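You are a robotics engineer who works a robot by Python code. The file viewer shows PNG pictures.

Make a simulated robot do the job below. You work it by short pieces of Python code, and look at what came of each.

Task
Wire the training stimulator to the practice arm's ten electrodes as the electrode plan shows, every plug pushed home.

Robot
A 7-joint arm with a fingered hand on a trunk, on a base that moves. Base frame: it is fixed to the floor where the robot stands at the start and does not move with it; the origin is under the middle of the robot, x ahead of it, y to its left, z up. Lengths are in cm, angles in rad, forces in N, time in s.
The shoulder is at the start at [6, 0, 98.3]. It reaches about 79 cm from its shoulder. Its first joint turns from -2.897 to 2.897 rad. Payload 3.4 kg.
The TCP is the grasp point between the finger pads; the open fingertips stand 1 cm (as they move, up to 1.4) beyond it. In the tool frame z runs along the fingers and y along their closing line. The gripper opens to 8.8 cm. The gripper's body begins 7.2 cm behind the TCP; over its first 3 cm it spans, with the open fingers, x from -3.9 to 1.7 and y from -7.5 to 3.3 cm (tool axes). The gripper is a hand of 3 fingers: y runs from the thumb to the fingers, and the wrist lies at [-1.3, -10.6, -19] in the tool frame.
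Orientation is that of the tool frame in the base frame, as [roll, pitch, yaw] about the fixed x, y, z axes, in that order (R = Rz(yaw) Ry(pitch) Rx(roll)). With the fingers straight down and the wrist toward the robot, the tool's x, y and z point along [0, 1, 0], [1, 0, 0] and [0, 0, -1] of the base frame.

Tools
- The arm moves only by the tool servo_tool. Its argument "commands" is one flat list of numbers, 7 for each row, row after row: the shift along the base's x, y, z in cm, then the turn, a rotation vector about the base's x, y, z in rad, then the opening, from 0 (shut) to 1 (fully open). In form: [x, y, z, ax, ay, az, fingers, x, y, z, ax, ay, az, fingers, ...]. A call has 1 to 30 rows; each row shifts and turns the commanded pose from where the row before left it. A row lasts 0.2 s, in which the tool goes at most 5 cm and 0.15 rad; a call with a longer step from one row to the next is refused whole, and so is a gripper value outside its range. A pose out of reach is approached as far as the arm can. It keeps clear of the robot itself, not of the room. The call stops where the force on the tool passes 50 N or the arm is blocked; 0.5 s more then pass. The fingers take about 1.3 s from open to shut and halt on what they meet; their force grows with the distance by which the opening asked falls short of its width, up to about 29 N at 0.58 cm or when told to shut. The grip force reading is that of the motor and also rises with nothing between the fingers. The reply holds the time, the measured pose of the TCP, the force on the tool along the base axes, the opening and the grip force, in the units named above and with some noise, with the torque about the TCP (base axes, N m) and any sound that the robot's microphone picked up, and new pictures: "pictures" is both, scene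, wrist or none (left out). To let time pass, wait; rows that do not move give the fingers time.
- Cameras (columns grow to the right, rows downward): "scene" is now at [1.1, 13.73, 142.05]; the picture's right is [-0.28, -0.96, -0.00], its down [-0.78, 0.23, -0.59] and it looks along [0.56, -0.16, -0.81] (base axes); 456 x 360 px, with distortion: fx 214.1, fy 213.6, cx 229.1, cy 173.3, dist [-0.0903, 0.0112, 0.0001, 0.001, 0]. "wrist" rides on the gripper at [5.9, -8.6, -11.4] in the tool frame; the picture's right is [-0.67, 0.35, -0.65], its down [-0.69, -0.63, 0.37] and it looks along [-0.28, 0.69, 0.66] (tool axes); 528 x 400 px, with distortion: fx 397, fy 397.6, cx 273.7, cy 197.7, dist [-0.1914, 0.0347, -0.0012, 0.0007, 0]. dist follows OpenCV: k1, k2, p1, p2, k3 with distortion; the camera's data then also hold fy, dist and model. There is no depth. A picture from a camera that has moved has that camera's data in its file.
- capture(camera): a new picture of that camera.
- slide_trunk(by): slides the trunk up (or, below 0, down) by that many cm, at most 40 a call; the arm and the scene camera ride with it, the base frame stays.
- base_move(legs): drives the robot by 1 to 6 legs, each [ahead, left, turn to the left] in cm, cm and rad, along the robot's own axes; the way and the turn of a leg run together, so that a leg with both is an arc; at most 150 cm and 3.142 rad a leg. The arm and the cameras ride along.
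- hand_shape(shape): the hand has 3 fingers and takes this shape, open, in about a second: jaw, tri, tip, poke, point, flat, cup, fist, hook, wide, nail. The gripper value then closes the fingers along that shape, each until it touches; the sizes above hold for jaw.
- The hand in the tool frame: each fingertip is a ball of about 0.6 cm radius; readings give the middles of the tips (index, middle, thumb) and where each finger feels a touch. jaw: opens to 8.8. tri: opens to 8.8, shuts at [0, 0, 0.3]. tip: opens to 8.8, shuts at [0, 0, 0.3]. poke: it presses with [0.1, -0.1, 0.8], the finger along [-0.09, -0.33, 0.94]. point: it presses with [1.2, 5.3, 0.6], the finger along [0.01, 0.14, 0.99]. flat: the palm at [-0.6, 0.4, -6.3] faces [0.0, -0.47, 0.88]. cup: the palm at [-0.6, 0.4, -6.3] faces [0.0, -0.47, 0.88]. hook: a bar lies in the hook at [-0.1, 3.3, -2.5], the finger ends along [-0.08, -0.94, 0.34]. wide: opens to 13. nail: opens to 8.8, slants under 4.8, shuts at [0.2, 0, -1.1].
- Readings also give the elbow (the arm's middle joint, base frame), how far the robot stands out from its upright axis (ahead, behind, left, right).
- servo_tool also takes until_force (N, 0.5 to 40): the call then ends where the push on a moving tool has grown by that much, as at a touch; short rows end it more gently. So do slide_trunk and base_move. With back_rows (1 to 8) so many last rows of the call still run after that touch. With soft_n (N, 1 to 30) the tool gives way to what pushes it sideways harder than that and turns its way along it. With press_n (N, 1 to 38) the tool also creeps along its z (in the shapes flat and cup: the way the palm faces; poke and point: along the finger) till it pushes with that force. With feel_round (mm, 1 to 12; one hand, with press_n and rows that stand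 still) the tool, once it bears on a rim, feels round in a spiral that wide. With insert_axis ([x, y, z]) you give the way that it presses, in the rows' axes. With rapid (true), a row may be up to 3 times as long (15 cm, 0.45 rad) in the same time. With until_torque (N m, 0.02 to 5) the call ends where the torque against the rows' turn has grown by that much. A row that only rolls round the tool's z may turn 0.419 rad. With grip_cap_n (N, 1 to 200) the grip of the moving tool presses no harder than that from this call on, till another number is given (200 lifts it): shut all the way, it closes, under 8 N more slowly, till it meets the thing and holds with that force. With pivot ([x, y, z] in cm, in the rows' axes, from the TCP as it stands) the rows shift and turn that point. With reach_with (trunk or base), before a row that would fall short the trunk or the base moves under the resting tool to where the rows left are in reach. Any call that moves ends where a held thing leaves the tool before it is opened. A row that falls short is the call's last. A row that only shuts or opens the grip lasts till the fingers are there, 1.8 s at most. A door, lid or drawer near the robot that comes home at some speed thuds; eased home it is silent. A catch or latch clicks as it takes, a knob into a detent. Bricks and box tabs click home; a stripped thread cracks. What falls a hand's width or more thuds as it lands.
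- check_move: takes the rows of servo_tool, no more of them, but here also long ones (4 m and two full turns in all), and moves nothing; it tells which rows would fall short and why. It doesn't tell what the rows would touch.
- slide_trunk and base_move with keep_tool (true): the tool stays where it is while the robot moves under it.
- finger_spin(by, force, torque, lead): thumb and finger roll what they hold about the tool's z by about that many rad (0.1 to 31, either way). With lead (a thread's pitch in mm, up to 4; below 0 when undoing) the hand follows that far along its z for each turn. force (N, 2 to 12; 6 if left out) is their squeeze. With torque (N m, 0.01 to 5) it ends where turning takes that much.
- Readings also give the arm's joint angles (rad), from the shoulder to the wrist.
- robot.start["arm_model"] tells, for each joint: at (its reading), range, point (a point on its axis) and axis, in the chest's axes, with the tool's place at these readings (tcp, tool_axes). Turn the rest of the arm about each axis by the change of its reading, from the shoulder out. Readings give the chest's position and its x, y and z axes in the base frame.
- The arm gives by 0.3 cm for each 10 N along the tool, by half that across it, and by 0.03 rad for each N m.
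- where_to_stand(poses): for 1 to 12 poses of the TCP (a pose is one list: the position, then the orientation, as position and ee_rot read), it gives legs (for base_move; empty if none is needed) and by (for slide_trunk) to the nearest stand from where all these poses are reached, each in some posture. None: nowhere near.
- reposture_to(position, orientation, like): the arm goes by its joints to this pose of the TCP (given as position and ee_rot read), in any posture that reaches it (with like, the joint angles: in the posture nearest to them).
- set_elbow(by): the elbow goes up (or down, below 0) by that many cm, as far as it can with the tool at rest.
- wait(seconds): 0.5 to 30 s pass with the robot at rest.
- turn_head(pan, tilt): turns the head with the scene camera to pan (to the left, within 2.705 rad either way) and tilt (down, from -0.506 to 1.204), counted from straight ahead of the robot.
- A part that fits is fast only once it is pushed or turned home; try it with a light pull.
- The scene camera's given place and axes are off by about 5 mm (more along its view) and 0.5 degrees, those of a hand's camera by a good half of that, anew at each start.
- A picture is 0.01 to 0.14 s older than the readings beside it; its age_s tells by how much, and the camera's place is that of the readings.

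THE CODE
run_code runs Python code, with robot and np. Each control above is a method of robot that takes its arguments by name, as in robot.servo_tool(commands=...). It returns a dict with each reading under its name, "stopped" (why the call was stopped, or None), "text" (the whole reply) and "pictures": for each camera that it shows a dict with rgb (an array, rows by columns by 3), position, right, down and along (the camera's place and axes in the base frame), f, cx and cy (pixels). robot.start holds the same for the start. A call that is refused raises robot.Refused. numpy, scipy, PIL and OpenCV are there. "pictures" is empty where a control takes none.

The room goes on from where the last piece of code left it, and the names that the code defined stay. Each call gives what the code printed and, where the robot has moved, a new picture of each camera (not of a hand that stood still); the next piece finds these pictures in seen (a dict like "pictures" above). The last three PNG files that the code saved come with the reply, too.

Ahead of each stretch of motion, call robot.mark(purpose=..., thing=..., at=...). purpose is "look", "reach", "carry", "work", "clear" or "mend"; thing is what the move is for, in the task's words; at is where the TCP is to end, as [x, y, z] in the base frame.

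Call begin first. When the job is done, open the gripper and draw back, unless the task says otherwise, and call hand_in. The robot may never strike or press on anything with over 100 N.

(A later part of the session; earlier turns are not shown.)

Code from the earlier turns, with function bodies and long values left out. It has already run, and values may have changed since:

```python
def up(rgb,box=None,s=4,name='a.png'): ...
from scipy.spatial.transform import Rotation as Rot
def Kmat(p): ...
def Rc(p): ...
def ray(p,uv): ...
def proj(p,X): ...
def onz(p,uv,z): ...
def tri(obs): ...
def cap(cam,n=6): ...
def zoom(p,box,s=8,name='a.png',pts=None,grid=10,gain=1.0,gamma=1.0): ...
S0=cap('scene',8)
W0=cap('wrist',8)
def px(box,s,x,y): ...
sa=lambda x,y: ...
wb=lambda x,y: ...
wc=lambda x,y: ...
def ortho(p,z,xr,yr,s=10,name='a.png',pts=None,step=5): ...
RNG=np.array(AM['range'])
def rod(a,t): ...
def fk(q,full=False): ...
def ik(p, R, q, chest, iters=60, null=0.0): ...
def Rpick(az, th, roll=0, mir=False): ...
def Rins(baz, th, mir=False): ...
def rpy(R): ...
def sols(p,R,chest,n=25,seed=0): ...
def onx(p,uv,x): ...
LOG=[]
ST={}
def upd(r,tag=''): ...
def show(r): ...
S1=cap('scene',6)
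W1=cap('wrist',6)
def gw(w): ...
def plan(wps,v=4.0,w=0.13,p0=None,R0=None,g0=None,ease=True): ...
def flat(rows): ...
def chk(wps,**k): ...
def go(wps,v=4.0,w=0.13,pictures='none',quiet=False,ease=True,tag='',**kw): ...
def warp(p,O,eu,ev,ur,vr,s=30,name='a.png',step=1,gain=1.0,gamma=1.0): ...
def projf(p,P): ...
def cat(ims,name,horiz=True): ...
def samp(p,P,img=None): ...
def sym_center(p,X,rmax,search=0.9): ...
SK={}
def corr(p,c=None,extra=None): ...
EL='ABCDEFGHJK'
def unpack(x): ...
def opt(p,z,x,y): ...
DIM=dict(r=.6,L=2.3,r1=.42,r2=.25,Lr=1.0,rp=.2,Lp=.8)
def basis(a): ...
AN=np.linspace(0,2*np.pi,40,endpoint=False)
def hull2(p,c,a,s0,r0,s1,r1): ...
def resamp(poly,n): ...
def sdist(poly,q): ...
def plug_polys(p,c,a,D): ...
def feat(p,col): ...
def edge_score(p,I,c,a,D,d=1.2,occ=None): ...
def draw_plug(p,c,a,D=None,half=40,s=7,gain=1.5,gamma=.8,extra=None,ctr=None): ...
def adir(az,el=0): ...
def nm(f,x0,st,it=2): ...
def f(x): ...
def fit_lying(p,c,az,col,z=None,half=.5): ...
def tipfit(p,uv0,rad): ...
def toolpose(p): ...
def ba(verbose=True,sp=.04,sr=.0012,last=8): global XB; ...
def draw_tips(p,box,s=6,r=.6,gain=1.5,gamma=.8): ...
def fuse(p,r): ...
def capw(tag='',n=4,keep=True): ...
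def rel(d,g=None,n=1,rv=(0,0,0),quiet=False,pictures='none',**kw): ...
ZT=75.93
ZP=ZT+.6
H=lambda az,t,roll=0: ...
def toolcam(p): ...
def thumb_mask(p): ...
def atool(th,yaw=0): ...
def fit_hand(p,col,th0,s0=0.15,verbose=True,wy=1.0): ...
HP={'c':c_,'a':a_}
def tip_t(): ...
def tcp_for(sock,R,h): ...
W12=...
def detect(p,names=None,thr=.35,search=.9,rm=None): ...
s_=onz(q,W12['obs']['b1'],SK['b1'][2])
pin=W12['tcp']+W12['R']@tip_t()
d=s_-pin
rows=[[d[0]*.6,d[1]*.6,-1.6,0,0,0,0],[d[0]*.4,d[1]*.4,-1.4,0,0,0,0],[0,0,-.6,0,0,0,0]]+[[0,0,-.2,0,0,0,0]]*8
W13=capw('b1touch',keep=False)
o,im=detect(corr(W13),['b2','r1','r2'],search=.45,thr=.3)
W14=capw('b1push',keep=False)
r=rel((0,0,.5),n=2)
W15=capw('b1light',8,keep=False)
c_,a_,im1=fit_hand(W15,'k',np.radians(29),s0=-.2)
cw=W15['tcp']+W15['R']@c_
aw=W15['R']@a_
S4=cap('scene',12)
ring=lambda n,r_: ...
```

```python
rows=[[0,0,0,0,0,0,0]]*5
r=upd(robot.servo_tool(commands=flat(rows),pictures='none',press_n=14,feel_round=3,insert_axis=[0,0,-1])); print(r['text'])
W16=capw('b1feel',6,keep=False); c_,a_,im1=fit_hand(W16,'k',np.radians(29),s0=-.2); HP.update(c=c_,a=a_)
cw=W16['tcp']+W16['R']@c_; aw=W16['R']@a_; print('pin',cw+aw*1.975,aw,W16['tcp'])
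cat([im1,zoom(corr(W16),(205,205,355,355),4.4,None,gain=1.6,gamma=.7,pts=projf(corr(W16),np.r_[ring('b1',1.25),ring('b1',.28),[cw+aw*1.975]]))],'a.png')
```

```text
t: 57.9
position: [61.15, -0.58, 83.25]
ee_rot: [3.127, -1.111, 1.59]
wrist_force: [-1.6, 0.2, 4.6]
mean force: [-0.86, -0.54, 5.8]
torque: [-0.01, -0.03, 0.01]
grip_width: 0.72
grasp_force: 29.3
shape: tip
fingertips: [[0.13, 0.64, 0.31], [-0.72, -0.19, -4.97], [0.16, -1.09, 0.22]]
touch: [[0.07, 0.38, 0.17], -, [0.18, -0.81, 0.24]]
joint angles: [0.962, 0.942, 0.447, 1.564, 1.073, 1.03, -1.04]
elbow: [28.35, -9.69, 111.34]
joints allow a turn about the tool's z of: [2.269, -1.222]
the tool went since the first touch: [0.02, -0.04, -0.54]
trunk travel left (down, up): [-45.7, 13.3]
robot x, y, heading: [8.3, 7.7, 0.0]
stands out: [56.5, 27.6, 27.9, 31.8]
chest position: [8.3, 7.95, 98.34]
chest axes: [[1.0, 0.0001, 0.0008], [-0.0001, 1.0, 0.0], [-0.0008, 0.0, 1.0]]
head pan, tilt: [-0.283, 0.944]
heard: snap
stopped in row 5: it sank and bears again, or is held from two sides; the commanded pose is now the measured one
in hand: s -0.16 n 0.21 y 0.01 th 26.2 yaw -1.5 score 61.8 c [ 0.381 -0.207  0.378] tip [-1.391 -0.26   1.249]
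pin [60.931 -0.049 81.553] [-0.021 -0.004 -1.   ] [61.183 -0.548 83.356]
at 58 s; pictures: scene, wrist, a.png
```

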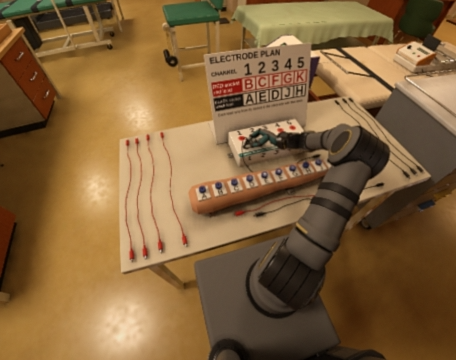

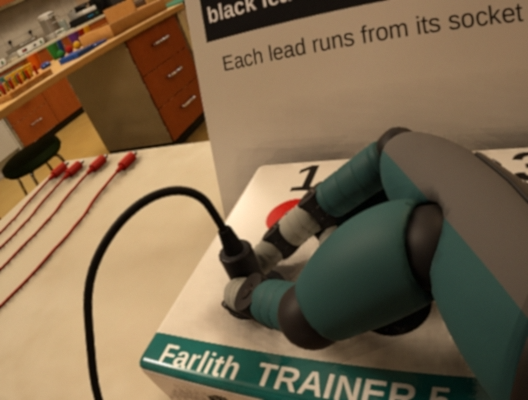

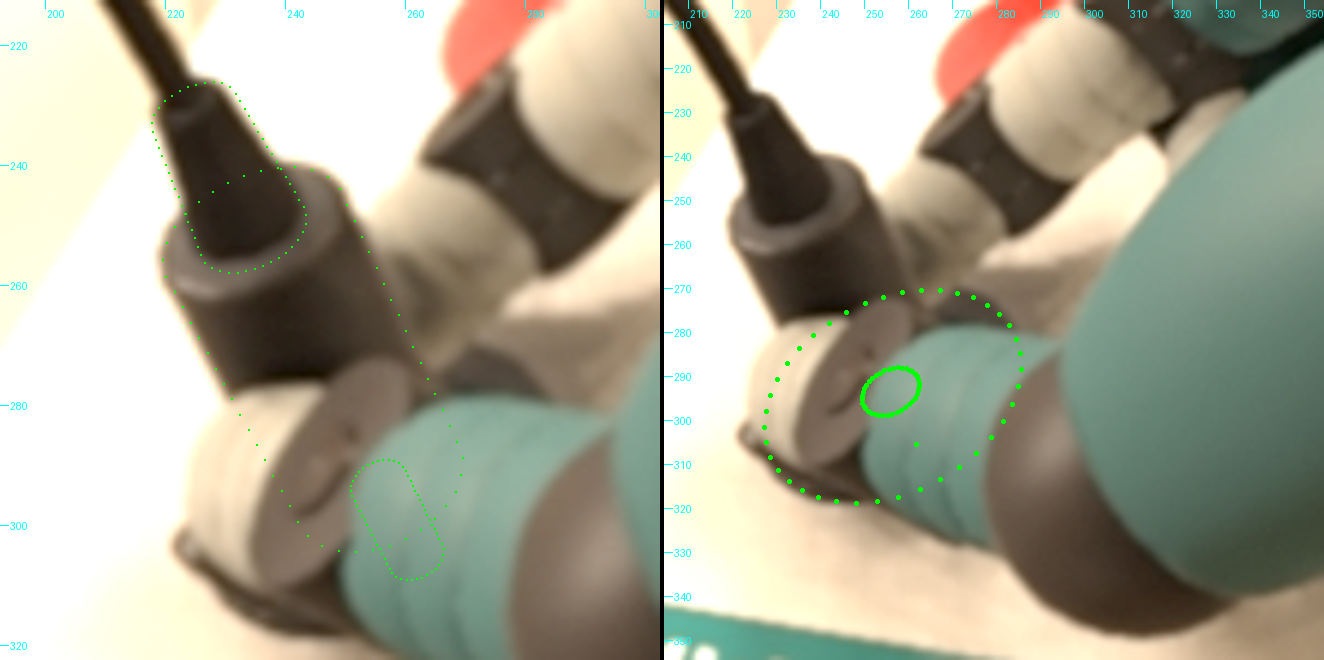

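```python
for i in range(3):
    r=rel((0,0,.17),n=1,quiet=True); print(r['position'],r['wrist_force'],r['grip_width'],r['grasp_force'],r['fingertips'][2],r.get('heard'))
    if r['wrist_force'][2]<-2.2: break
W17=capw('b1pull',4,keep=False); c_,a_,im1=fit_hand(W17,'k',np.radians(27),s0=-.2)
cw=W17['tcp']+W17['R']@c_; aw=W17['R']@a_; print('pin',cw+aw*1.975,aw,W17['tcp'])
```

```text
[61.15, -0.57, 83.3] [-2.0, 0.5, 2.3] 0.74 29.0 [0.18, -1.21, 0.22] None
[61.15, -0.57, 83.53] [-2.1, 0.2, 0.4] 0.73 29.0 [0.08, -1.13, 0.17] None
[61.22, -0.49, 83.6] [-2.8, 1.4, -3.6] 0.7 29.2 [0.01, -1.18, 0.23] None
in hand: s -0.14 n 0.17 y 0.03 th 27.3 yaw -0.7 score 58.1 c [ 0.252 -0.288  0.356] tip [-1.502 -0.312  1.264]
pin [60.914 -0.1   81.684] [-0.01   0.014 -1.   ] [61.225 -0.558 83.593]
at 59 s; pictures: scene, wrist
```

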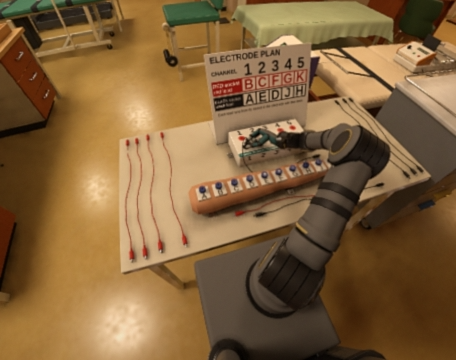

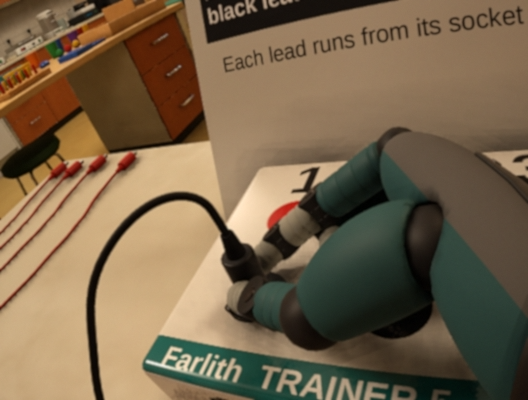

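```python
robot.mark(purpose='clear',thing='black lead plug in black socket 1',at=[60.5,-5,89])
zt=ST['R'][:,2]
rows=[[0,0,-.2,0,0,0,0],[0,0,0,0,0,0,gw(2.8)],[*(-zt*1.2+[0,0,.3]),0,0,0,gw(2.8)],[*(-zt*1.8+[-.2,0,1.0]),0,0,0,gw(2.8)],[*(-zt*1.5+[-.5,0,1.2]),0,0,0,gw(2.8)]]
r=upd(robot.servo_tool(commands=flat(rows),pictures='none')); ST['g']=gw(2.8); show(r)
W18=capw('b1after',6); q=corr(W18)
cw=SK['b1']+[0,0,DIM['L']/2]; aw=np.array([0,0,-1.])
cat([draw_plug(q,cw,aw,half=55,s=6,extra=ring('b1',1.25)),zoom(q,[*(projf(q,cw)[0]-55),*(projf(q,cw)[0]+55)],6,None,gain=2.2,gamma=.7)],'a.png')
```

```text
t 61.6 stop None p [60.47, -4.65, 87.96] rot [3.134, -1.109, 1.579] F [0.3, -0.6, 0.0] T [0.01, 0.0, 0.01] w 2.88 gf 0.0 q [1.002, 0.867, 0.417, 1.489, 1.021, 1.152, -0.916]
    {"joints allow a turn about the tool's z of": [2.094, -1.222]}
at 62 s; pictures: scene, wrist, a.png
```

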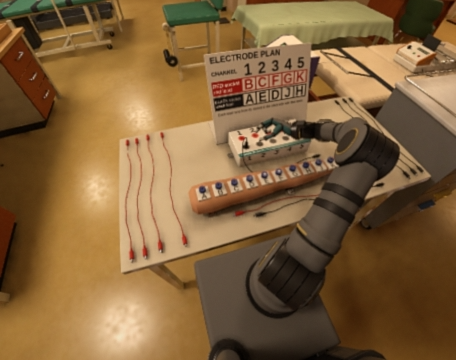

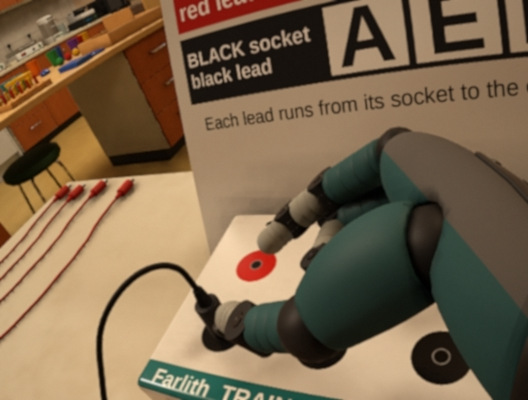

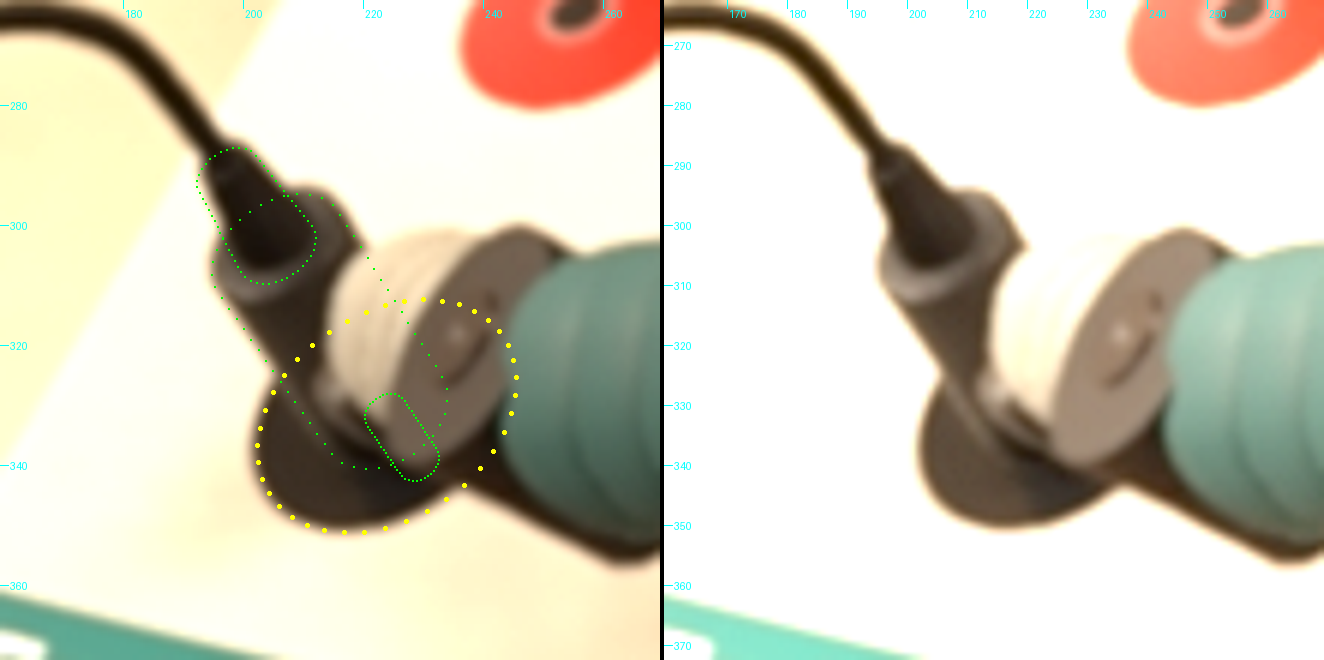

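```python
W18['obs'],im=detect(q,['r1','b3'],search=.4,thr=.3); ba(sp=.06,sr=.0015,verbose=False)
S5=cap('scene',8)
cat([ortho(corr(S5),ZP,(40,68),(-42,8),24,None,step=2),ortho(corr(W1),ZP,(40,68),(-42,8),24,None,step=2)],'a.png',False)
zoom(W1,(180,130,300,260),7,'b.png')
```

```text
at 62 s; pictures: a.png, b.png
```

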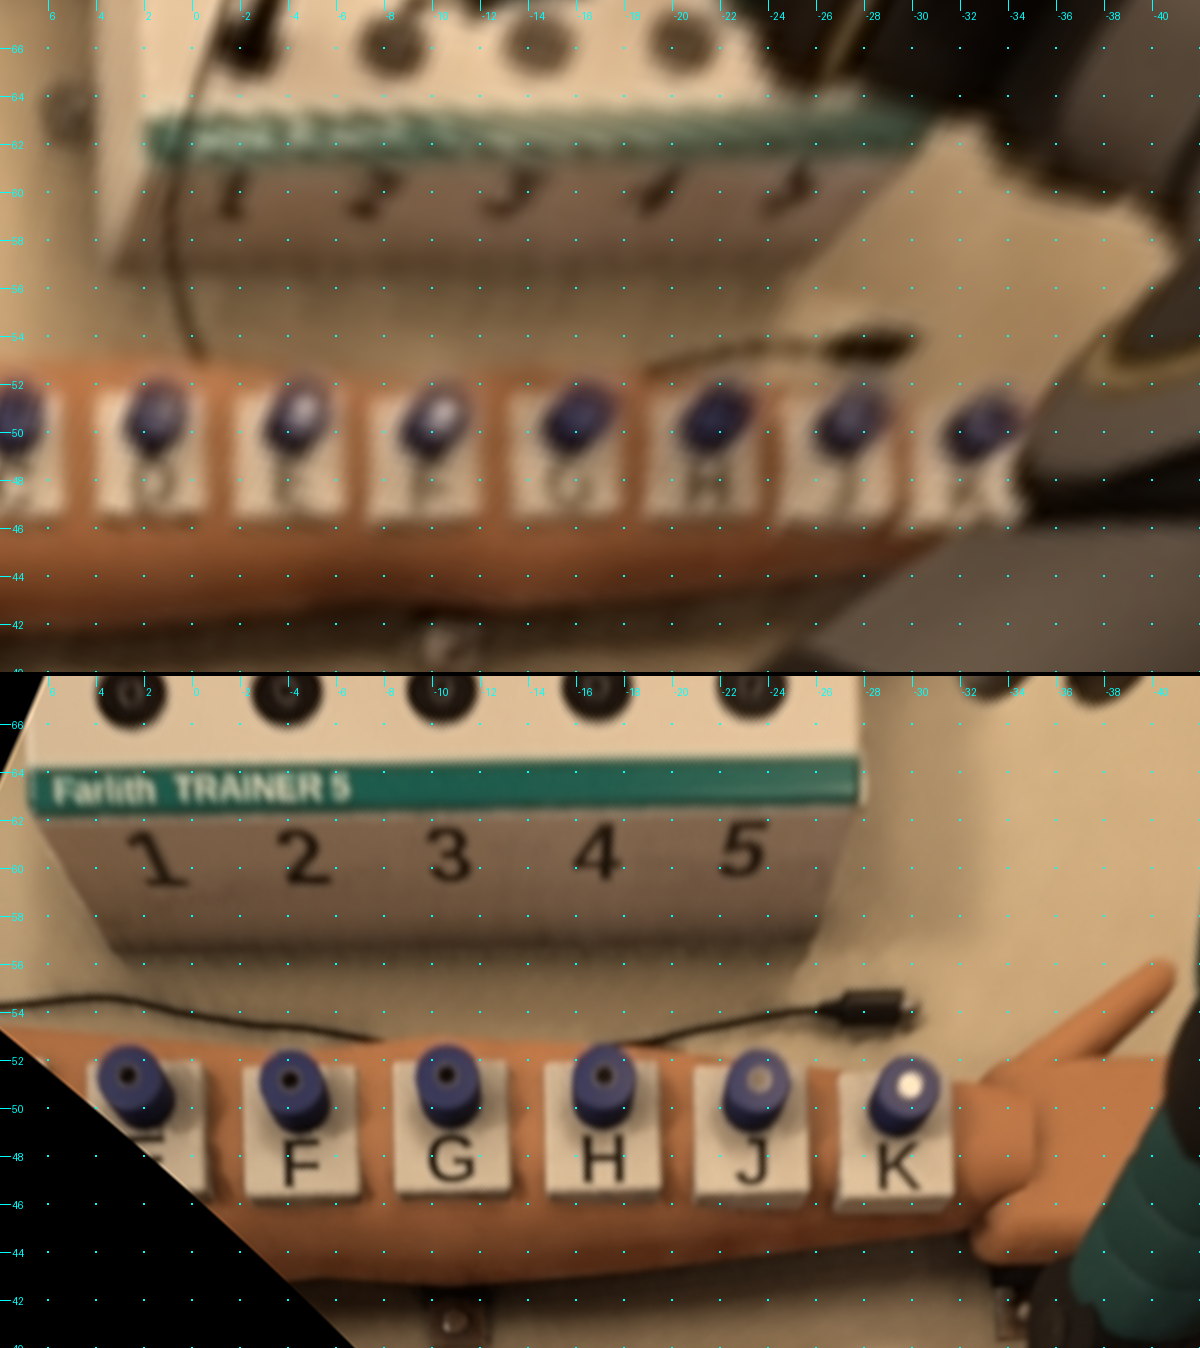

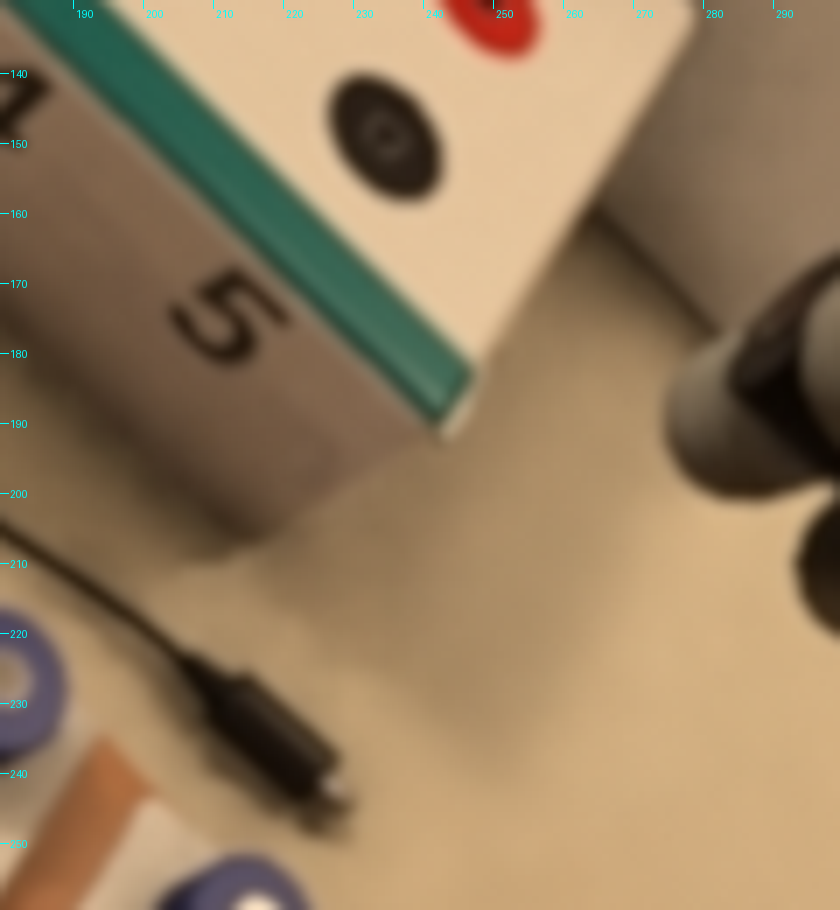

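```python
ims=[warp(corr(W_),W_['tcp']+W_['R'][:,0]*.1,W_['R'][:,1],W_['R'][:,2],(-7,6),(-9,2),45,None,gain=1.6,gamma=.7) for W_ in (W18,W12)]
cat(ims,'a.png')
# board pose from scene + wrist
print('K corner',tri([(corr(W1),(465,57)),(corr(S1),(303,78))]))
q0=corr(W0); print('hand thumb tip',tri([(q0,(262,200)),(corr(S0),sa(1072,328))]),'finger tip',tri([(q0,(293,273)),(corr(S0),sa(1322,424))]))
print('board corner',onz(corr(W0),(269.5,118),ZT),onz(corr(S1),(214.5,143),ZT))
```

```text
K corner (array([ 67.061, -25.569, 106.274]), [array([-45.8, -15.5]), array([13.6, -8.5])])
hand thumb tip (array([ 52.09 , -37.516,  80.543]), [array([ 1. , -0.6]), array([-0. ,  0.4])]) finger tip (array([ 42.779, -43.579,  83.588]), [array([-6.5,  3.4]), array([ 0.4, -2.2])])
board corner [ 71.94  -32.913  75.93 ] [71.889  9.517 75.93 ]
at 62 s; pictures: a.png
```

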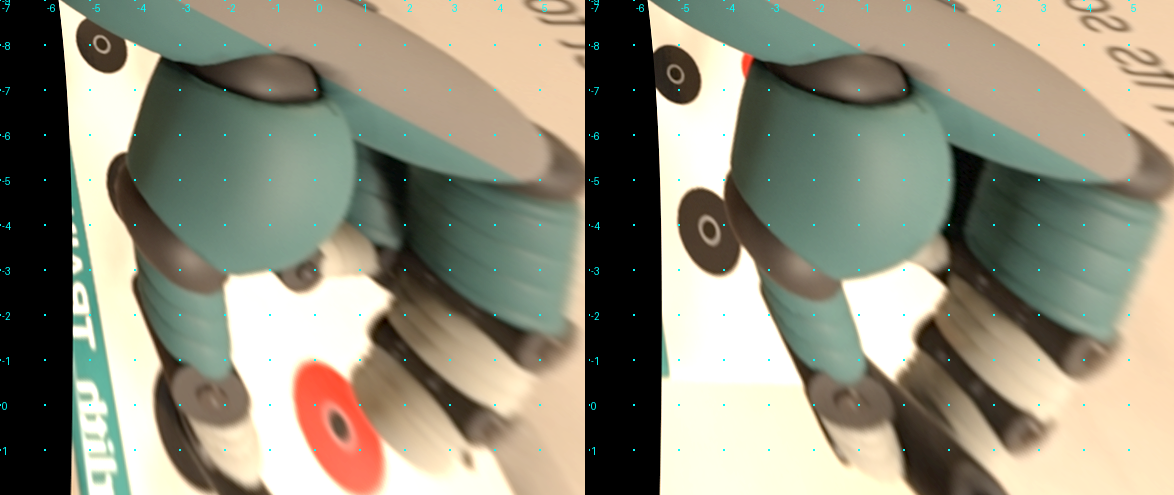

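```python
def seg(a,b,r0,r1,n,lab):
    t=np.linspace(0,1,n)[:,None]; return [(np.r_[np.array(a)*(1-u)+np.array(b)*u,r0*(1-u)+r1*u],lab) for u in t]
def hand_spheres(w=2.6):
    h=w/2+.55; k=(w-.7)/2
    S=[]
    S+=seg([.1,h,.35],[.2,2.75+.45*k,-2.6],.6,.8,4,'idx')+seg([.2,2.75+.45*k,-2.6],[.8,2.5,-6.2],.8,1.1,4,'idx')
    S+=seg([0,-h,.28],[0,-3.3-.35*k,-4.6],.62,.95,5,'thb')+seg([0,-3.3-.35*k,-4.6],[-.3,-2.8,-7.3],1.1,1.7,3,'thb')
    S+=seg([-1.4,2.3,-6.2],[-1.1,1.6,-2.7],1.0,.8,3,'mid')+seg([-1.1,1.6,-2.7],[-.75,-.3,-3.6],.8,.65,2,'mid')
    for x in (.4,-1.1,-2.6): S+=seg([x,1.9,-7.3],[x,-4.5,-11],1.35,1.6,5,'palm')
    S+=seg([-1.3,-6.0,-12.8],[-1.3,-10.6,-19],3.7,5.0,4,'wrist')
    S+=seg([5.9,-8.6,-11.4],[2,-8,-13],2.2,1.8,3,'cam')
    return np.array([s[0] for s in S]),np.array([s[1] for s in S])
PLUGGED={'b1':'k'}; EXTRA=[]
def sd_box(P,lo,hi):
    c=(np.array(lo)+hi)/2; q=np.abs(P-c)-(np.array(hi)-lo)/2; return np.linalg.norm(np.maximum(q,0),axis=1)+np.minimum(q.max(1),0)
def sd_cap(P,a,b,r):
    a=np.array(a,float);b=np.array(b,float); t=np.clip((P-a)@(b-a)/((b-a)@(b-a)),0,1); return np.linalg.norm(P-a-t[:,None]*(b-a),axis=1)-r
def env(P,skip=()):
    D={}
    D['table']=sd_box(P,[29.5,-71,ZT-4],[88,50,ZT])
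    D['box']=sd_box(P,[57,-26.1,70],[71.3,3.9,82.4])
    Pb=P-[72,0,ZT]; e=np.array([.37,0,.93]); Q=np.c_[Pb@[.93,0,-.37],Pb[:,1],Pb@e]; D['board']=sd_box(Q,[0,-33.2,-1],[.6,9.6,35])
    y=np.clip(P[:,1],-31,21.5); a=np.interp(y,[-31,-25,-10,21],[2.7,3.1,4.4,5.2]); b=np.interp(y,[-31,-25,-10,21],[2.2,2.6,3.3,4.0]); cx=45.4+(20-y)*.019; cz=79.8+y*.01
    d=np.c_[(P[:,0]-cx),(P[:,1]-y),(P[:,2]-cz)]; k0=np.linalg.norm(d/np.c_[a,b,b],axis=1); k1=np.linalg.norm(d/np.c_[a,b,b]**2,axis=1); D['parm']=k0*(k0-1)/(k1+1e-9)
    D['phand']=np.minimum(sd_box(P,[42.5,-48.5,77.5],[50.5,-31,81.3]),sd_cap(P,[49,-33,80.3],[52.6,-38,80.4],1.0))
    D['pads']=np.min([np.minimum(sd_box(P,SK[n]+[-3.4,-2.1,-3],SK[n]+[1.2,2.1,-1.35]),sd_box(P,SK[n]+[-1.1,-1.1,-2],SK[n]+[1.1,1.1,0])) for n in EL],0)
    pl=[n for n in PLUGGED if n not in skip]
    if pl: D['plugs']=np.min([sd_cap(P,SK[n],SK[n]+[0,0,4.5],.6) for n in pl],0)
    return D
def clear(p,R,w=2.6,skip=(),tips=False,verbose=False):
    S,lab=hand_spheres(w); P=np.array(p)+S[:,:3]@R.T; D=env(P,skip); out=[]
    for k,d in D.items():
        d=d-S[:,3]
        if not tips: d=np.where(S[:,2]>-1.2,9,d) if k in('table',) or skip else d
        i=d.argmin(); out.append((round(float(d[i]),1),k,str(lab[i])))
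    out.sort()
    return out[:3] if verbose else out[0][0]
def grasp_tcp(c,az,R,s=-.1):
    # TCP such that the pinch (tool point [0.05,-.1,.3]) is s along the plug, tips at table touch height
    a=adir(np.radians(az)); p=np.array([c[0],c[1],ZP+.17])+a*s-R@np.array([.05,-.1,.33]); return p
K5R=np.array([53.7,-28.2,ZP])
for th in (0,5,10,15,20):
    for roll in (-8,0,8):
        R=H(-90,th,roll); print(th,roll,clear(grasp_tcp(K5R,-90,R),R,2.4,verbose=True),R[:,2])
```

```text
0 -8 [(0.2, 'box', 'idx'), (1.3, 'parm', 'thb'), (1.6, 'table', 'idx')] [-0.139 -0.    -0.99 ]
0 0 [(0.5, 'box', 'idx'), (0.5, 'parm', 'thb'), (1.8, 'phand', 'thb')] [ 0.  0. -1.]
0 8 [(-0.3, 'parm', 'thb'), (0.9, 'box', 'idx'), (0.9, 'pads', 'cam')] [ 0.139  0.    -0.99 ]
5 -8 [(-0.3, 'box', 'idx'), (1.3, 'parm', 'thb'), (1.6, 'table', 'idx')] [-0.139 -0.087 -0.986]
5 0 [(0.1, 'box', 'idx'), (0.5, 'parm', 'thb'), (1.3, 'pads', 'cam')] [ 0.    -0.087 -0.996]
5 8 [(-0.3, 'parm', 'thb'), (0.3, 'pads', 'cam'), (0.6, 'box', 'idx')] [ 0.139 -0.087 -0.986]
10 -8 [(-0.9, 'box', 'idx'), (1.3, 'parm', 'thb'), (1.5, 'table', 'idx')] [-0.137 -0.174 -0.975]
10 0 [(-0.3, 'box', 'idx'), (0.5, 'parm', 'thb'), (0.8, 'pads', 'cam')] [ 0.    -0.174 -0.985]
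10 8 [(-0.4, 'parm', 'thb'), (-0.2, 'pads', 'cam'), (0.3, 'box', 'idx')] [ 0.137 -0.174 -0.975]
15 -8 [(-1.1, 'box', 'idx'), (1.1, 'pads', 'cam'), (1.2, 'parm', 'thb')] [-0.134 -0.259 -0.957]
15 0 [(-0.5, 'box', 'idx'), (0.2, 'pads', 'cam'), (0.4, 'parm', 'thb')] [ 0.    -0.259 -0.966]
15 8 [(-0.4, 'pads', 'cam'), (-0.4, 'parm', 'thb'), (0.1, 'box', 'idx')] [ 0.134 -0.259 -0.957]
20 -8 [(-1.2, 'box', 'idx'), (0.1, 'pads', 'cam'), (1.1, 'parm', 'thb')] [-0.131 -0.342 -0.931]
20 0 [(-0.9, 'pads', 'cam'), (-0.5, 'box', 'idx'), (0.3, 'parm', 'thb')] [ 0.    -0.342 -0.94 ]
20 8 [(-1.2, 'pads', 'cam'), (-0.5, 'parm', 'thb'), (-0.0, 'box', 'idx')] [ 0.131 -0.342 -0.931]
at 62 s; pictures: none, as the robot has not moved
```

```python
for az in (-90,-100,-110):
  for th in (5,10,15):
    R=H(az,th,-2); print(az,th,clear(grasp_tcp(K5R,-90,R),R,2.4,verbose=True))
for th in (8,):
  for baz in (-90,-120,-150,180,160,140):
    R=H(baz,th-90); p=SK['A']+[0,0,1.3]; print(th,baz,clear(p,R,2.8,skip=('A',),verbose=True))
    for q_ in sols(p,R,ST['ch'],6):
        if q_[1]>-.2: print('     ',q_.round(2),(fk(q_,True)[2][3]+ST['ch'][:3]).round(0))
```

```text
-90 5 [(-0.0, 'box', 'idx'), (0.7, 'parm', 'thb'), (1.6, 'pads', 'cam')]
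-90 10 [(-0.4, 'box', 'idx'), (0.7, 'parm', 'thb'), (1.1, 'pads', 'cam')]
-90 15 [(-0.7, 'box', 'idx'), (0.5, 'pads', 'cam'), (0.6, 'parm', 'thb')]
-100 5 [(0.3, 'box', 'idx'), (0.8, 'parm', 'thb'), (1.8, 'pads', 'cam')]
-100 10 [(-0.3, 'box', 'idx'), (0.8, 'parm', 'thb'), (0.9, 'pads', 'cam')]
-100 15 [(-0.7, 'box', 'idx'), (0.0, 'pads', 'cam'), (0.8, 'parm', 'thb')]
-110 5 [(0.8, 'box', 'idx'), (0.9, 'parm', 'thb'), (1.8, 'pads', 'cam')]
-110 10 [(0.2, 'box', 'idx'), (1.0, 'parm', 'thb'), (1.2, 'pads', 'cam')]
-110 15 [(-0.3, 'box', 'idx'), (0.8, 'pads', 'cam'), (1.1, 'parm', 'thb')]
8 -90 [(-0.9, 'pads', 'palm'), (0.4, 'parm', 'palm'), (7.4, 'table', 'wrist')]
      [ 0.61  0.54  0.24  2.55  1.81  1.33 -1.63] [ 28.  -1. 119.]
8 -120 [(-0.1, 'pads', 'palm'), (0.7, 'parm', 'palm'), (7.6, 'table', 'wrist')]
8 -150 [(0.8, 'pads', 'mid'), (1.8, 'parm', 'mid'), (7.7, 'table', 'wrist')]
8 180 [(1.1, 'pads', 'mid'), (2.0, 'parm', 'mid'), (7.6, 'table', 'wrist')]
8 160 [(1.1, 'pads', 'mid'), (2.1, 'parm', 'mid'), (7.4, 'table', 'wrist')]
      [-1.53  0.77 -0.51  2.12 -0.87  1.38 -2.12] [ 17.  28. 115.]
8 140 [(1.1, 'pads', 'mid'), (2.1, 'parm', 'mid'), (7.4, 'table', 'wrist')]
      [-1.37  0.9  -0.49  1.82 -0.63  1.6  -2.25] [ 20.  29. 112.]
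at 62 s; pictures: none, as the robot has not moved
```

```python
def pathclear(wps,w=2.6,skip=(),**k):
    rows,pp,rr=plan(wps,**k); out=[]
    for i in range(1,len(pp)):
        c=clear(pp[i],rr[i].as_matrix(),w,skip,verbose=True)[0]; out.append((c[0],i,c[1],c[2]))
    out.sort(); return out[:3]
def safe_go(wps,minc=0.3,skip=(),w_=2.6,**k):
    pc=pathclear(wps,w_,skip); c=chk(wps) if not k.get('quietchk') else None; print('clearance',pc)
    if 'every row' not in c['text'] or pc[0][0]<minc: raise RuntimeError('not moved')
    return go(wps,**k)
def chk(wps,**k):
    rows,pp,rr=plan(wps,**k)
    if len(rows)>30:
        idx=np.unique(np.linspace(0,len(pp)-1,31).round().astype(int)); p2=pp[idx]; r2=rr[idx]
        rows=np.c_[np.diff(p2,axis=0),(r2[1:]*r2[:-1].inv()).as_rotvec(),np.ones(len(idx)-1)*ST['g']]
    r=robot.check_move(commands=flat(rows)); print(len(pp)-1,r['text'].split('\n')[0]); return r
def look_plug(c,az,col,half=1.0,tag='pre',daz=(0,)):
    Wp=capw(tag); q=corr(Wp)
    c2,az2,fv=min((fit_lying(q,np.r_[c[:2],ZP],np.radians(az+d),col,half=half) for d in daz),key=lambda t:t[2])
    print('plug',c2,'az %.1f score %.1f'%(np.degrees(az2),-fv)); draw_plug(q,c2,adir(az2),half=60,s=5).save('a.png')
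    return c2,np.degrees(az2),Wp
Rg=H(-108,7,-2); pg=grasp_tcp(K5R,-90,Rg)
robot.mark(purpose='reach',thing='black lead of channel 1, free plug',at=list(pg))
r=safe_go([((58,-15,91),H(-96,-35),None),((54.5,-26,88),H(-106,0),gw(2.4)),(pg+[0,0,5],Rg,None)])
c2,az2,W19=look_plug(K5R,-90,'k')
```

```text
12 every row is in reach
clearance [(2.0, 11, 'box', 'idx'), (2.1, 12, 'box', 'idx'), (4.2, 10, 'box', 'idx')]
t 64.5 stop None p [53.76, -28.04, 82.13] rot [-3.106, 0.119, 1.261] F [-1.0, 0.2, -0.4] T [0.03, 0.01, 0.02] w 2.24 gf 0.2 q [0.855, 0.602, 0.058, 1.632, 0.482, 0.356, -0.955]
    {"joints allow a turn about the tool's z of": [2.269, -1.396]}
   rows 12 err [-0.043  0.103  0.1  ] [ 0.003 -0.001  0.   ]
plug [ 53.642 -28.42   76.53 ] az -88.7 score 81.0
at 65 s; pictures: scene, wrist, a.png
```

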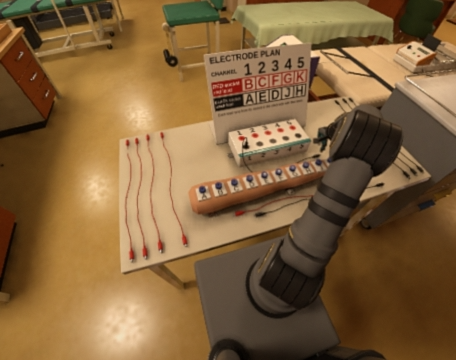

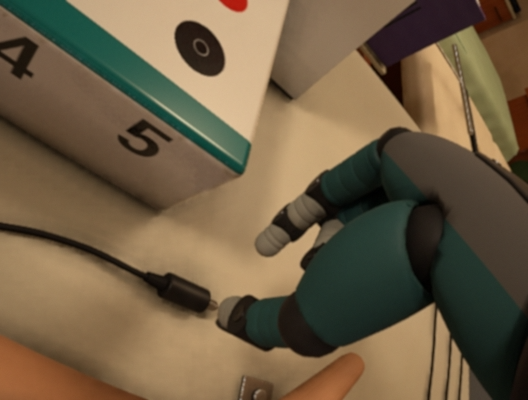

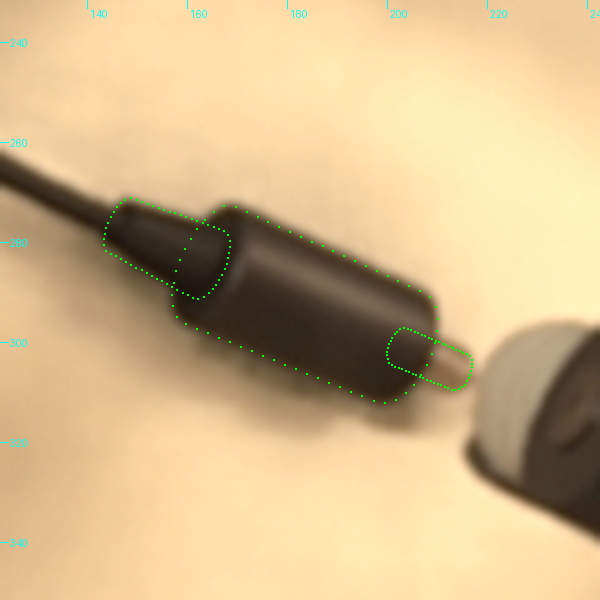

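```python
TH=4
Rg=H(-91,TH,0); pg=grasp_tcp(c2,az2,Rg,-.1); print(pg,clear(pg,Rg,2.3,verbose=True),clear(SK['A']+[0,0,1.3],H(160,TH-90),2.8,skip=('A',),verbose=True))
def descend_pinch(pg,Rg,w=2.3,via=1.2):
    rows,_,_=plan([(pg+[0,0,via],Rg,gw(w))],v=1.6,w=.1,ease=False)
    rows=np.r_[rows,[[0,0,-(via+.08)/3,0,0,0,gw(w)]]*3]
    r=upd(robot.servo_tool(commands=flat(rows),pictures='none',until_force=3)); ST['g']=gw(w); show(r)
    if ST['p'][2]>pg[2]+.35: raise RuntimeError('stopped high')
    r=rel((0,0,0),g=0,n=1); print(r['fingertips'])
    return r
r=descend_pinch(pg,Rg)
W20=capw('grip',keep=False); c_,a_,im0=fit_hand(W20,'k',np.radians(TH)); im0.save('a.png')
```

```text
[ 53.739 -28.349  77.033] [(0.4, 'box', 'idx'), (0.5, 'parm', 'thb'), (1.5, 'pads', 'cam')] [(0.9, 'pads', 'mid'), (1.9, 'parm', 'mid'), (6.1, 'table', 'wrist')]
t 67.5 stop stopped in row 7: the force on the tool changed by as much as was asked; the commanded pose now lies on the row's line, as far along as the tool got p [53.84, -28.29, 76.97] rot [-3.14, 0.07, 1.552] F [0.2, 0.3, 2.0] T [-0.02, -0.04, 0.02] w 2.17 gf 0.0 q [1.143, 0.82, 0.344, 1.513, 0.534, 0.445, -1.405]
    {'touch': [[0.17, 1.95, 1.0], None, None], "joints allow a turn about the tool's z of": [2.618, -1.047], 'stopped in row 7': "the force on the tool changed by as much as was asked; the commanded pose now lies on the row's line, as far along as the tool got"}
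t 69.0 stop None p [53.83, -28.31, 76.97] rot [-3.138, 0.07, 1.552] F [-0.7, -0.2, 1.3] T [0.01, -0.04, 0.0] w 0.39 gf 28.7 q [1.143, 0.82, 0.342, 1.513, 0.534, 0.445, -1.405]
    {'mean force': [0.15, -0.01, 1.38], 'touch': [[0.07, 0.55, 0.32], None, [0.05, -0.72, 0.27]], "joints allow a turn about the tool's z of": [2.618, -1.047]}
[[0.1, 0.8, 0.27], [-0.75, -0.3, -4.52], [-0.06, -1.01, 0.15]]
in hand: s -0.03 n 0.16 y -0.02 th 1.2 yaw 1.2 score 55.3 c [ 0.056 -0.122  0.369] tip [-1.919 -0.081  0.411]
at 69 s; pictures: scene, wrist, a.png
```

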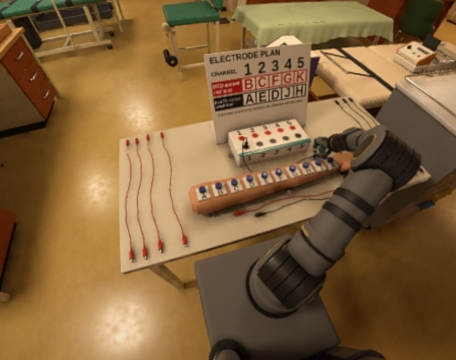

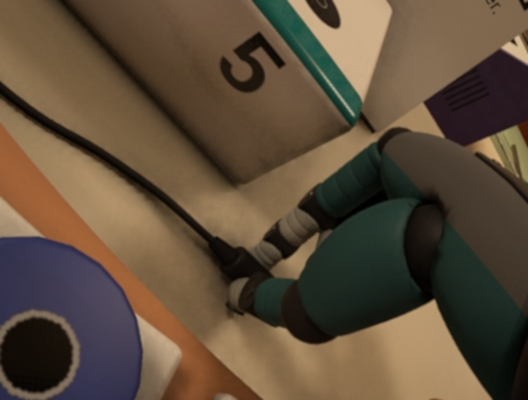

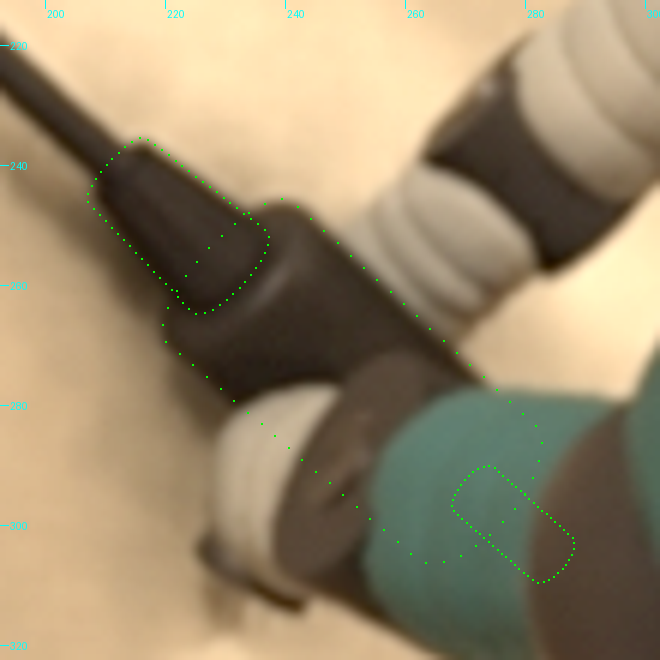

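```python
HP.update(c=c_,a=a_)
def Rseat(baz):
    # hand orientation that makes the held plug's axis vertical, body toward baz
    a=HP['a']; y=np.array([0,1.,0]); y=y-a*(y@a); y/=np.linalg.norm(y); Mt=np.array([a,y,np.cross(a,y)]).T
    yw=H(baz,-60)[:,1]; dn=np.array([0,0,-1.]); Mw=np.array([dn,yw,np.cross(dn,yw)]).T
    return Mw@Mt.T
def hover(sock,R,baz,h=4.2,back=1.0): return tcp_for(sock,R,h)+adir(np.radians(baz))*back
HP['a']=atool(np.radians(3))
Ri=Rseat(155)
wp=[((53.7,-27.8,84),Rg,0),((53.5,-16,94),H(-110,-10),0),((53,3,96),H(-155,-38),0),((49.5,17,95),H(-190,-68),0),(hover('A',Ri,155,4.2,1.2),Ri,0)]
robot.mark(purpose='carry',thing='black lead of channel 1 to electrode A',at=list(tcp_for('A',Ri,0)))
r=safe_go(wp,minc=0.1)
def look_sock(sock,col,others=(),s0=0.0):
    Wp=capw(sock+'hover',6); q=corr(Wp)
    c_,a_,im1=fit_hand(Wp,col,np.arctan2(HP['a'][2],-HP['a'][0]),s0=s0); HP.update(c=c_,a=a_)
    o,im=detect(q,[sock]+list(others),search=.45,thr=.3); Wp['obs']=o
    for n in o: print(n,onz(q,o[n],SK[n][2])-SK[n])
    cat([im1,im],'a.png',False); print('axis',Wp['R']@a_)
    return Wp
W21=look_sock('A','k',['B','C'])
```

```text
24 would fall short: row 19, 20, 21, 22, 23, 24 (row 19: the arm would meet the robot's body; short by 1.8 cm and 0.105 rad; another posture of the arm reaches the last pose; with reach_with the robot looks for a place from which the rows are in reach)
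clearance [(0.9, 1, 'box', 'idx'), (1.7, 2, 'box', 'idx'), (3.7, 3, 'box', 'idx')]
Traceback (most recent call last):
  File "code41", line 13, in <module>
    r=safe_go(wp,minc=0.1)
  File "code39", line 9, in safe_go
    if 'every row' not in c['text'] or pc[0][0]<minc: raise RuntimeError('not moved')
                                                      ^^^^^^^^^^^^^^^^^^^^^^^^^^^^^^^
RuntimeError: not moved
at 69 s; pictures: scene, wrist
```

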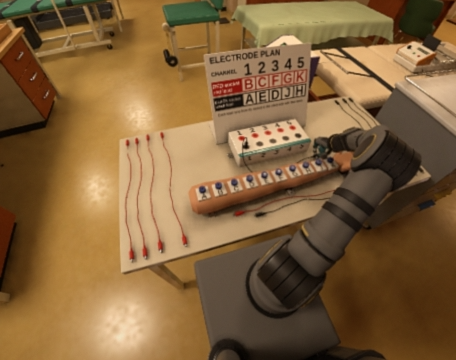

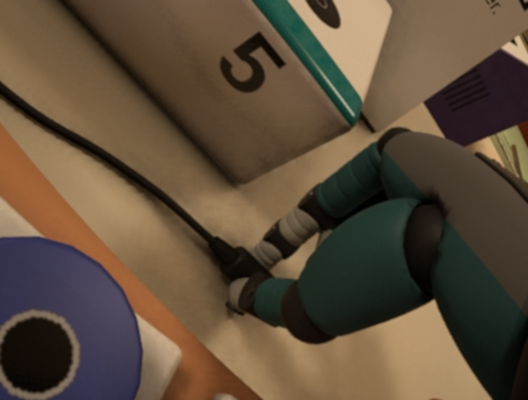

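```python
def look_sock(sock,col,others=(),s0=0.0):
    Wp=capw(sock+'hover',6); q=corr(Wp)
    c_,a_,im1=fit_hand(Wp,col,np.arctan2(HP['a'][2],-HP['a'][0]),s0=s0); HP.update(c=c_,a=a_)
    o,im=detect(q,[sock]+list(others),search=.45,thr=.3); Wp['obs']=o
    for n in o: print(n,onz(q,o[n],SK[n][2])-SK[n])
    cat([im1,im],'a.png',False); print('axis',Wp['R']@a_)
    return Wp
for baz in (155,145,135,125):
    Ri=Rseat(baz)
    wp=[((53.7,-27.8,84),Rg,0),((53.5,-16,94),H(-115,-5),0),((53.5,4,96),H(-170,-25),0),((51,18,95),H(baz-355,-58),0),(hover('A',Ri,baz,4.2,1.2),Ri,0)]
    print(baz); chk(wp+[(tcp_for('A',Ri,-1),Ri,0)])
```

```text
155
26 would fall short: row 22, 23, 24, 25, 26 (row 22: the arm would meet the robot's body; short by 1.7 cm and 0.087 rad; another posture of the arm reaches the last pose; with reach_with the robot looks for a place from which the rows are in reach)
145
27 would fall short: row 24, 25, 26, 27 (row 24: the arm would meet the robot's body; short by 1.6 cm and 0.087 rad; another posture of the arm reaches the last pose; with reach_with the robot looks for a place from which the rows are in reach)
135
28 would fall short: row 28 (row 28: the arm would meet the robot's body; short by 1.9 cm and 0.0 rad; another posture of the arm reaches the last pose; with reach_with the robot looks for a place from which the rows are in reach)
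125
29 would fall short: row 29 (row 29: joint 2, 7 at its end (1 is at the shoulder); short by 1.7 cm and 0.0 rad; another posture of the arm reaches the last pose; with reach_with the robot looks for a place from which the rows are in reach)
at 69 s; pictures: scene, wrist
```

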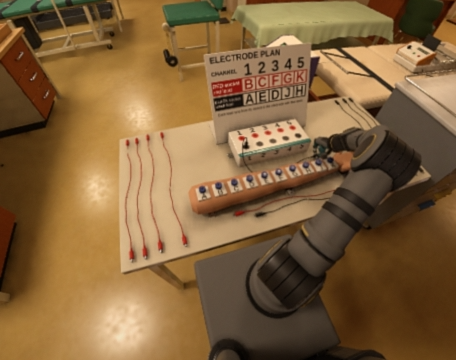

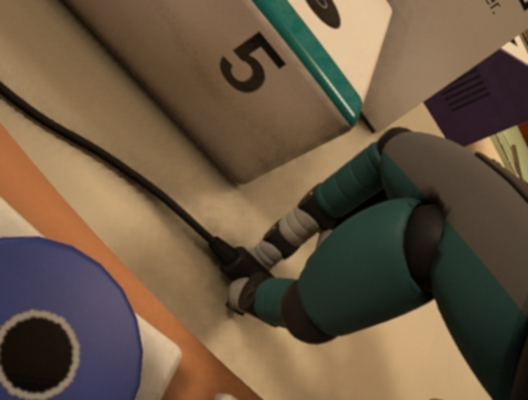

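```python
def sim(wps,q=None,ch=None,p0=None,R0=None,Wt=None,null=0.0):
    rows,pp,rr=plan(wps,v=2,w=.07,p0=p0,R0=R0,ease=False); q=ST['q'].copy() if q is None else np.array(q,float); ch=ST['ch'] if ch is None else np.array(ch,float); Q=[];E=[]
    for i in range(1,len(pp)):
        q,e=ik(pp[i],rr[i].as_matrix(),q,ch,12); Q.append(q);E.append(e)
    return np.array(Q),np.array(E)
def pose_of(r_): return np.array(r_['position']),Rot.from_euler('xyz',r_['ee_rot']).as_matrix()
big=[(LOG[i][1],LOG[i+1][1]) for i in range(1,len(LOG)-1) if np.linalg.norm(np.array(LOG[i][1]['position'])-LOG[i+1][1]['position'])>10]
for a,b in big:
    p0,R0=pose_of(a); p1,R1=pose_of(b); wps=[(p1,R1,0)]
    if (Rot.from_matrix(R0@R1.T)).magnitude()>2.5: wps=[((56.8,14,86),H(60,12),0),((57.5,8,90),H(0,-18),0),((59.5,2.5,90.5),H(-55,-46),0)]+wps
    Q,E=sim(wps,a['joint angles'],p0=p0,R0=R0); print(Q[-1],b['joint angles'],E.max())
Ri=Rseat(155)
wp=[((53.7,-27.8,84),Rg,0),((53.5,-16,94),H(-115,-5),0),((53.5,4,96),H(-170,-25),0),((51,18,95),H(155-355,-58),0),(hover('A',Ri,155,4.2,1.2),Ri,0)]
Q,E=sim(wp)
for q_,e in zip(Q[::4],E[::4]): print(q_,round(e,3),(fk(q_,True)[2][3]+ST['ch'][:3]).round(0))
```

```text
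[-0.063  0.07  -0.698  1.757  0.65   1.627 -2.335] [-0.04, 0.084, -0.677, 1.744, 0.656, 1.63, -2.335] 3.3175554050541454e-06
[ 0.262  1.081  0.662  0.982 -0.039  1.788 -3.002] [0.279, 1.094, 0.702, 0.981, -0.07, 1.791, -3.007] 0.044377315557045605
[ 0.966  0.794  0.453  1.604  1.078  1.066 -0.935] [0.967, 0.798, 0.459, 1.602, 1.075, 1.059, -0.934] 6.045835043752925e-06
[ 0.83   0.597  0.022  1.64   0.54   0.36  -0.998] [0.855, 0.602, 0.058, 1.632, 0.482, 0.356, -0.955] 1.0310620097586746e-05
[ 1.14   0.769  0.333  1.524  0.531  0.48  -1.38 ] 0.0 [ 24. -10. 115.]
[ 1.087  0.551  0.277  1.591  0.524  0.575 -1.176] 0.0 [ 23.  -6. 119.]
[ 0.956  0.286  0.212  1.784  0.493  0.549 -0.823] 0.0 [ 21.  -0. 122.]
[ 0.782  0.064  0.174  1.986  0.316  0.459 -0.292] 0.0 [ 18.   5. 124.]
[ 0.715 -0.097  0.284  2.153 -0.105  0.373  0.51 ] 0.0 [ 16.   8. 125.]
[ 0.824 -0.217  0.598  2.238 -0.467  0.451  1.305] 0.0 [ 14.  11. 124.]
[ 0.916 -0.282  0.907  2.233 -0.577  0.636  1.863] 0.0 [ 13.  14. 124.]
[ 1.019 -0.378  1.238  2.233 -0.625  0.762  2.37 ] 0.0 [ 13.  17. 123.]
[ 1.138 -0.586  1.566  2.172 -0.52   0.888  2.756] 0.0 [ 11.  22. 120.]
[ 1.191 -0.835  1.725  2.054 -0.342  1.037  3.002] 0.002 [ 10.  27. 115.]
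[ 1.064 -1.353  1.657  2.069  0.041  1.068  3.002] 0.003 [  5.  32. 104.]
[ 0.876 -1.466  1.746  2.105  0.169  1.205  3.002] 0.328 [  0.  30. 101.]
at 69 s; pictures: none, as the robot has not moved
```

```python
def margin(Q): return np.minimum(Q-RNG[:,0],RNG[:,1]-Q).min(0)
def report(wps,**k):
    Q,E=sim(wps,**k); ch=np.array(k.get('ch',ST['ch']))
    el=np.array([fk(q_,True)[2][3] for q_ in Q]); dq=np.abs(np.diff(Q,axis=0)).max()
    print('end',Q[-1].round(2),'err %.3f'%E.max(),'margin',margin(Q).round(2),'dq %.2f'%dq,'elbow',(el[-1]+ch[:3]).round(0),'minel %.0f'%(el[:,2].min()+ch[2])); return Q
for baz in (160,145):
  Ri=Rseat(baz); ph=hover('A',Ri,baz,4.2,1.2)
  for mids in ([((54,-15,93),H(-91,10),0),((54,8,95),H(-110,10),0),((51,22,95),H(-160,-25),0)],
             [((54,-15,93),H(-91,5),0),((55,10,95),H(-130,0),0),((52,22,95),H(-185,-35),0)],
             [((54,-15,93),H(-115,5),0),((55,5,95),H(-175,0),0),((52,18,95),H(-200,-40),0)],
             [((54,-15,93),H(-80,15),0),((54,10,95),H(-80,10),0),((50,24,95),H(-130,-35),0)]):
    report([((53.7,-27.8,84),Rg,0)]+mids+[(ph,Ri,0)])
Ri=Rseat(160); ph=hover('A',Ri,160,4.2,1.2)
ql=sim([((53.7,-27,88),Rg,0)])[0][-1]
for q_ in sols(ph,Ri,ST['ch'],14):
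    if q_[1]<0: continue
    print('target',q_)
    for t in np.linspace(0,1,7): p_,R_=fk(ql+(q_-ql)*t); print('   ',(p_+ST['ch'][:3]).round(0),(R_@HP['a']).round(2))
```

```text
end [-2.35  1.88 -1.46  2.17  0.4   1.18  3.  ] err 0.963 margin [0.51 0.18 1.11 0.27 1.63 0.46 0.  ] dq 1.04 elbow [-1. 28. 90.] minel 90
end [-2.35  1.88 -1.46  2.17  0.4   1.18  3.  ] err 0.584 margin [0.51 0.18 1.09 0.4  1.77 0.49 0.  ] dq 0.68 elbow [-1. 28. 90.] minel 90
end [-2.35  1.88 -1.46  2.17  0.4   1.18  3.  ] err 0.349 margin [0.51 0.18 1.08 0.4  1.99 0.53 0.  ] dq 0.57 elbow [-1. 28. 90.] minel 90
end [ 0.8  -1.47  1.76  2.19  0.18  1.11  3.  ] err 0.330 margin [1.72 0.   0.81 0.05 1.87 0.9  0.  ] dq 0.23 elbow [ -1.  29. 100.] minel 100
end [-2.12  1.91 -1.55  1.93  0.38  1.46  3.  ] err 0.636 margin [0.71 0.14 1.01 0.4  1.69 0.48 0.  ] dq 0.67 elbow [ 5. 31. 90.] minel 90
end [-2.12  1.91 -1.55  1.93  0.38  1.46  3.  ] err 0.406 margin [0.75 0.15 1.01 0.44 1.77 0.49 0.  ] dq 0.53 elbow [ 5. 31. 90.] minel 90
end [-2.12  1.91 -1.55  1.93  0.38  1.46  3.  ] err 0.308 margin [0.75 0.15 1.01 0.54 1.99 0.53 0.  ] dq 0.54 elbow [ 5. 31. 90.] minel 90
end [ 1.03 -1.47  1.73  1.94  0.16  1.39  3.  ] err 0.328 margin [1.72 0.   0.84 0.08 1.91 0.62 0.  ] dq 0.21 elbow [  4.  32. 101.] minel 101
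target [-1.68   0.674 -0.624  2.17  -0.864  1.472 -2.138]
    [ 54. -27.  88.] [-0.02 -1.    0.02]
    [ 55. -12.  81.] [ 0.61 -0.8   0.01]
    [51. -1. 78.] [ 0.95 -0.28 -0.16]
    [47.  4. 77.] [ 0.86  0.26 -0.43]
    [45.  8. 80.] [ 0.49  0.5  -0.72]
    [45. 13. 85.] [ 0.12  0.36 -0.92]
    [44. 20. 92.] [ 0. -0. -1.]
target [-1.369  0.582 -0.296  2.17   2.148 -1.613  1.11 ]
    [ 54. -27.  88.] [-0.02 -1.    0.02]
    [ 66. -15.  87.] [-0.31 -0.92 -0.22]
    [71. -2. 85.] [-0.54 -0.69 -0.47]
    [70.  8. 84.] [-0.66 -0.38 -0.65]
    [64. 15. 84.] [-0.61 -0.1  -0.79]
    [55. 19. 86.] [-0.38  0.04 -0.92]
    [44. 20. 92.] [-0.  0. -1.]
at 69 s; pictures: none, as the robot has not moved
```

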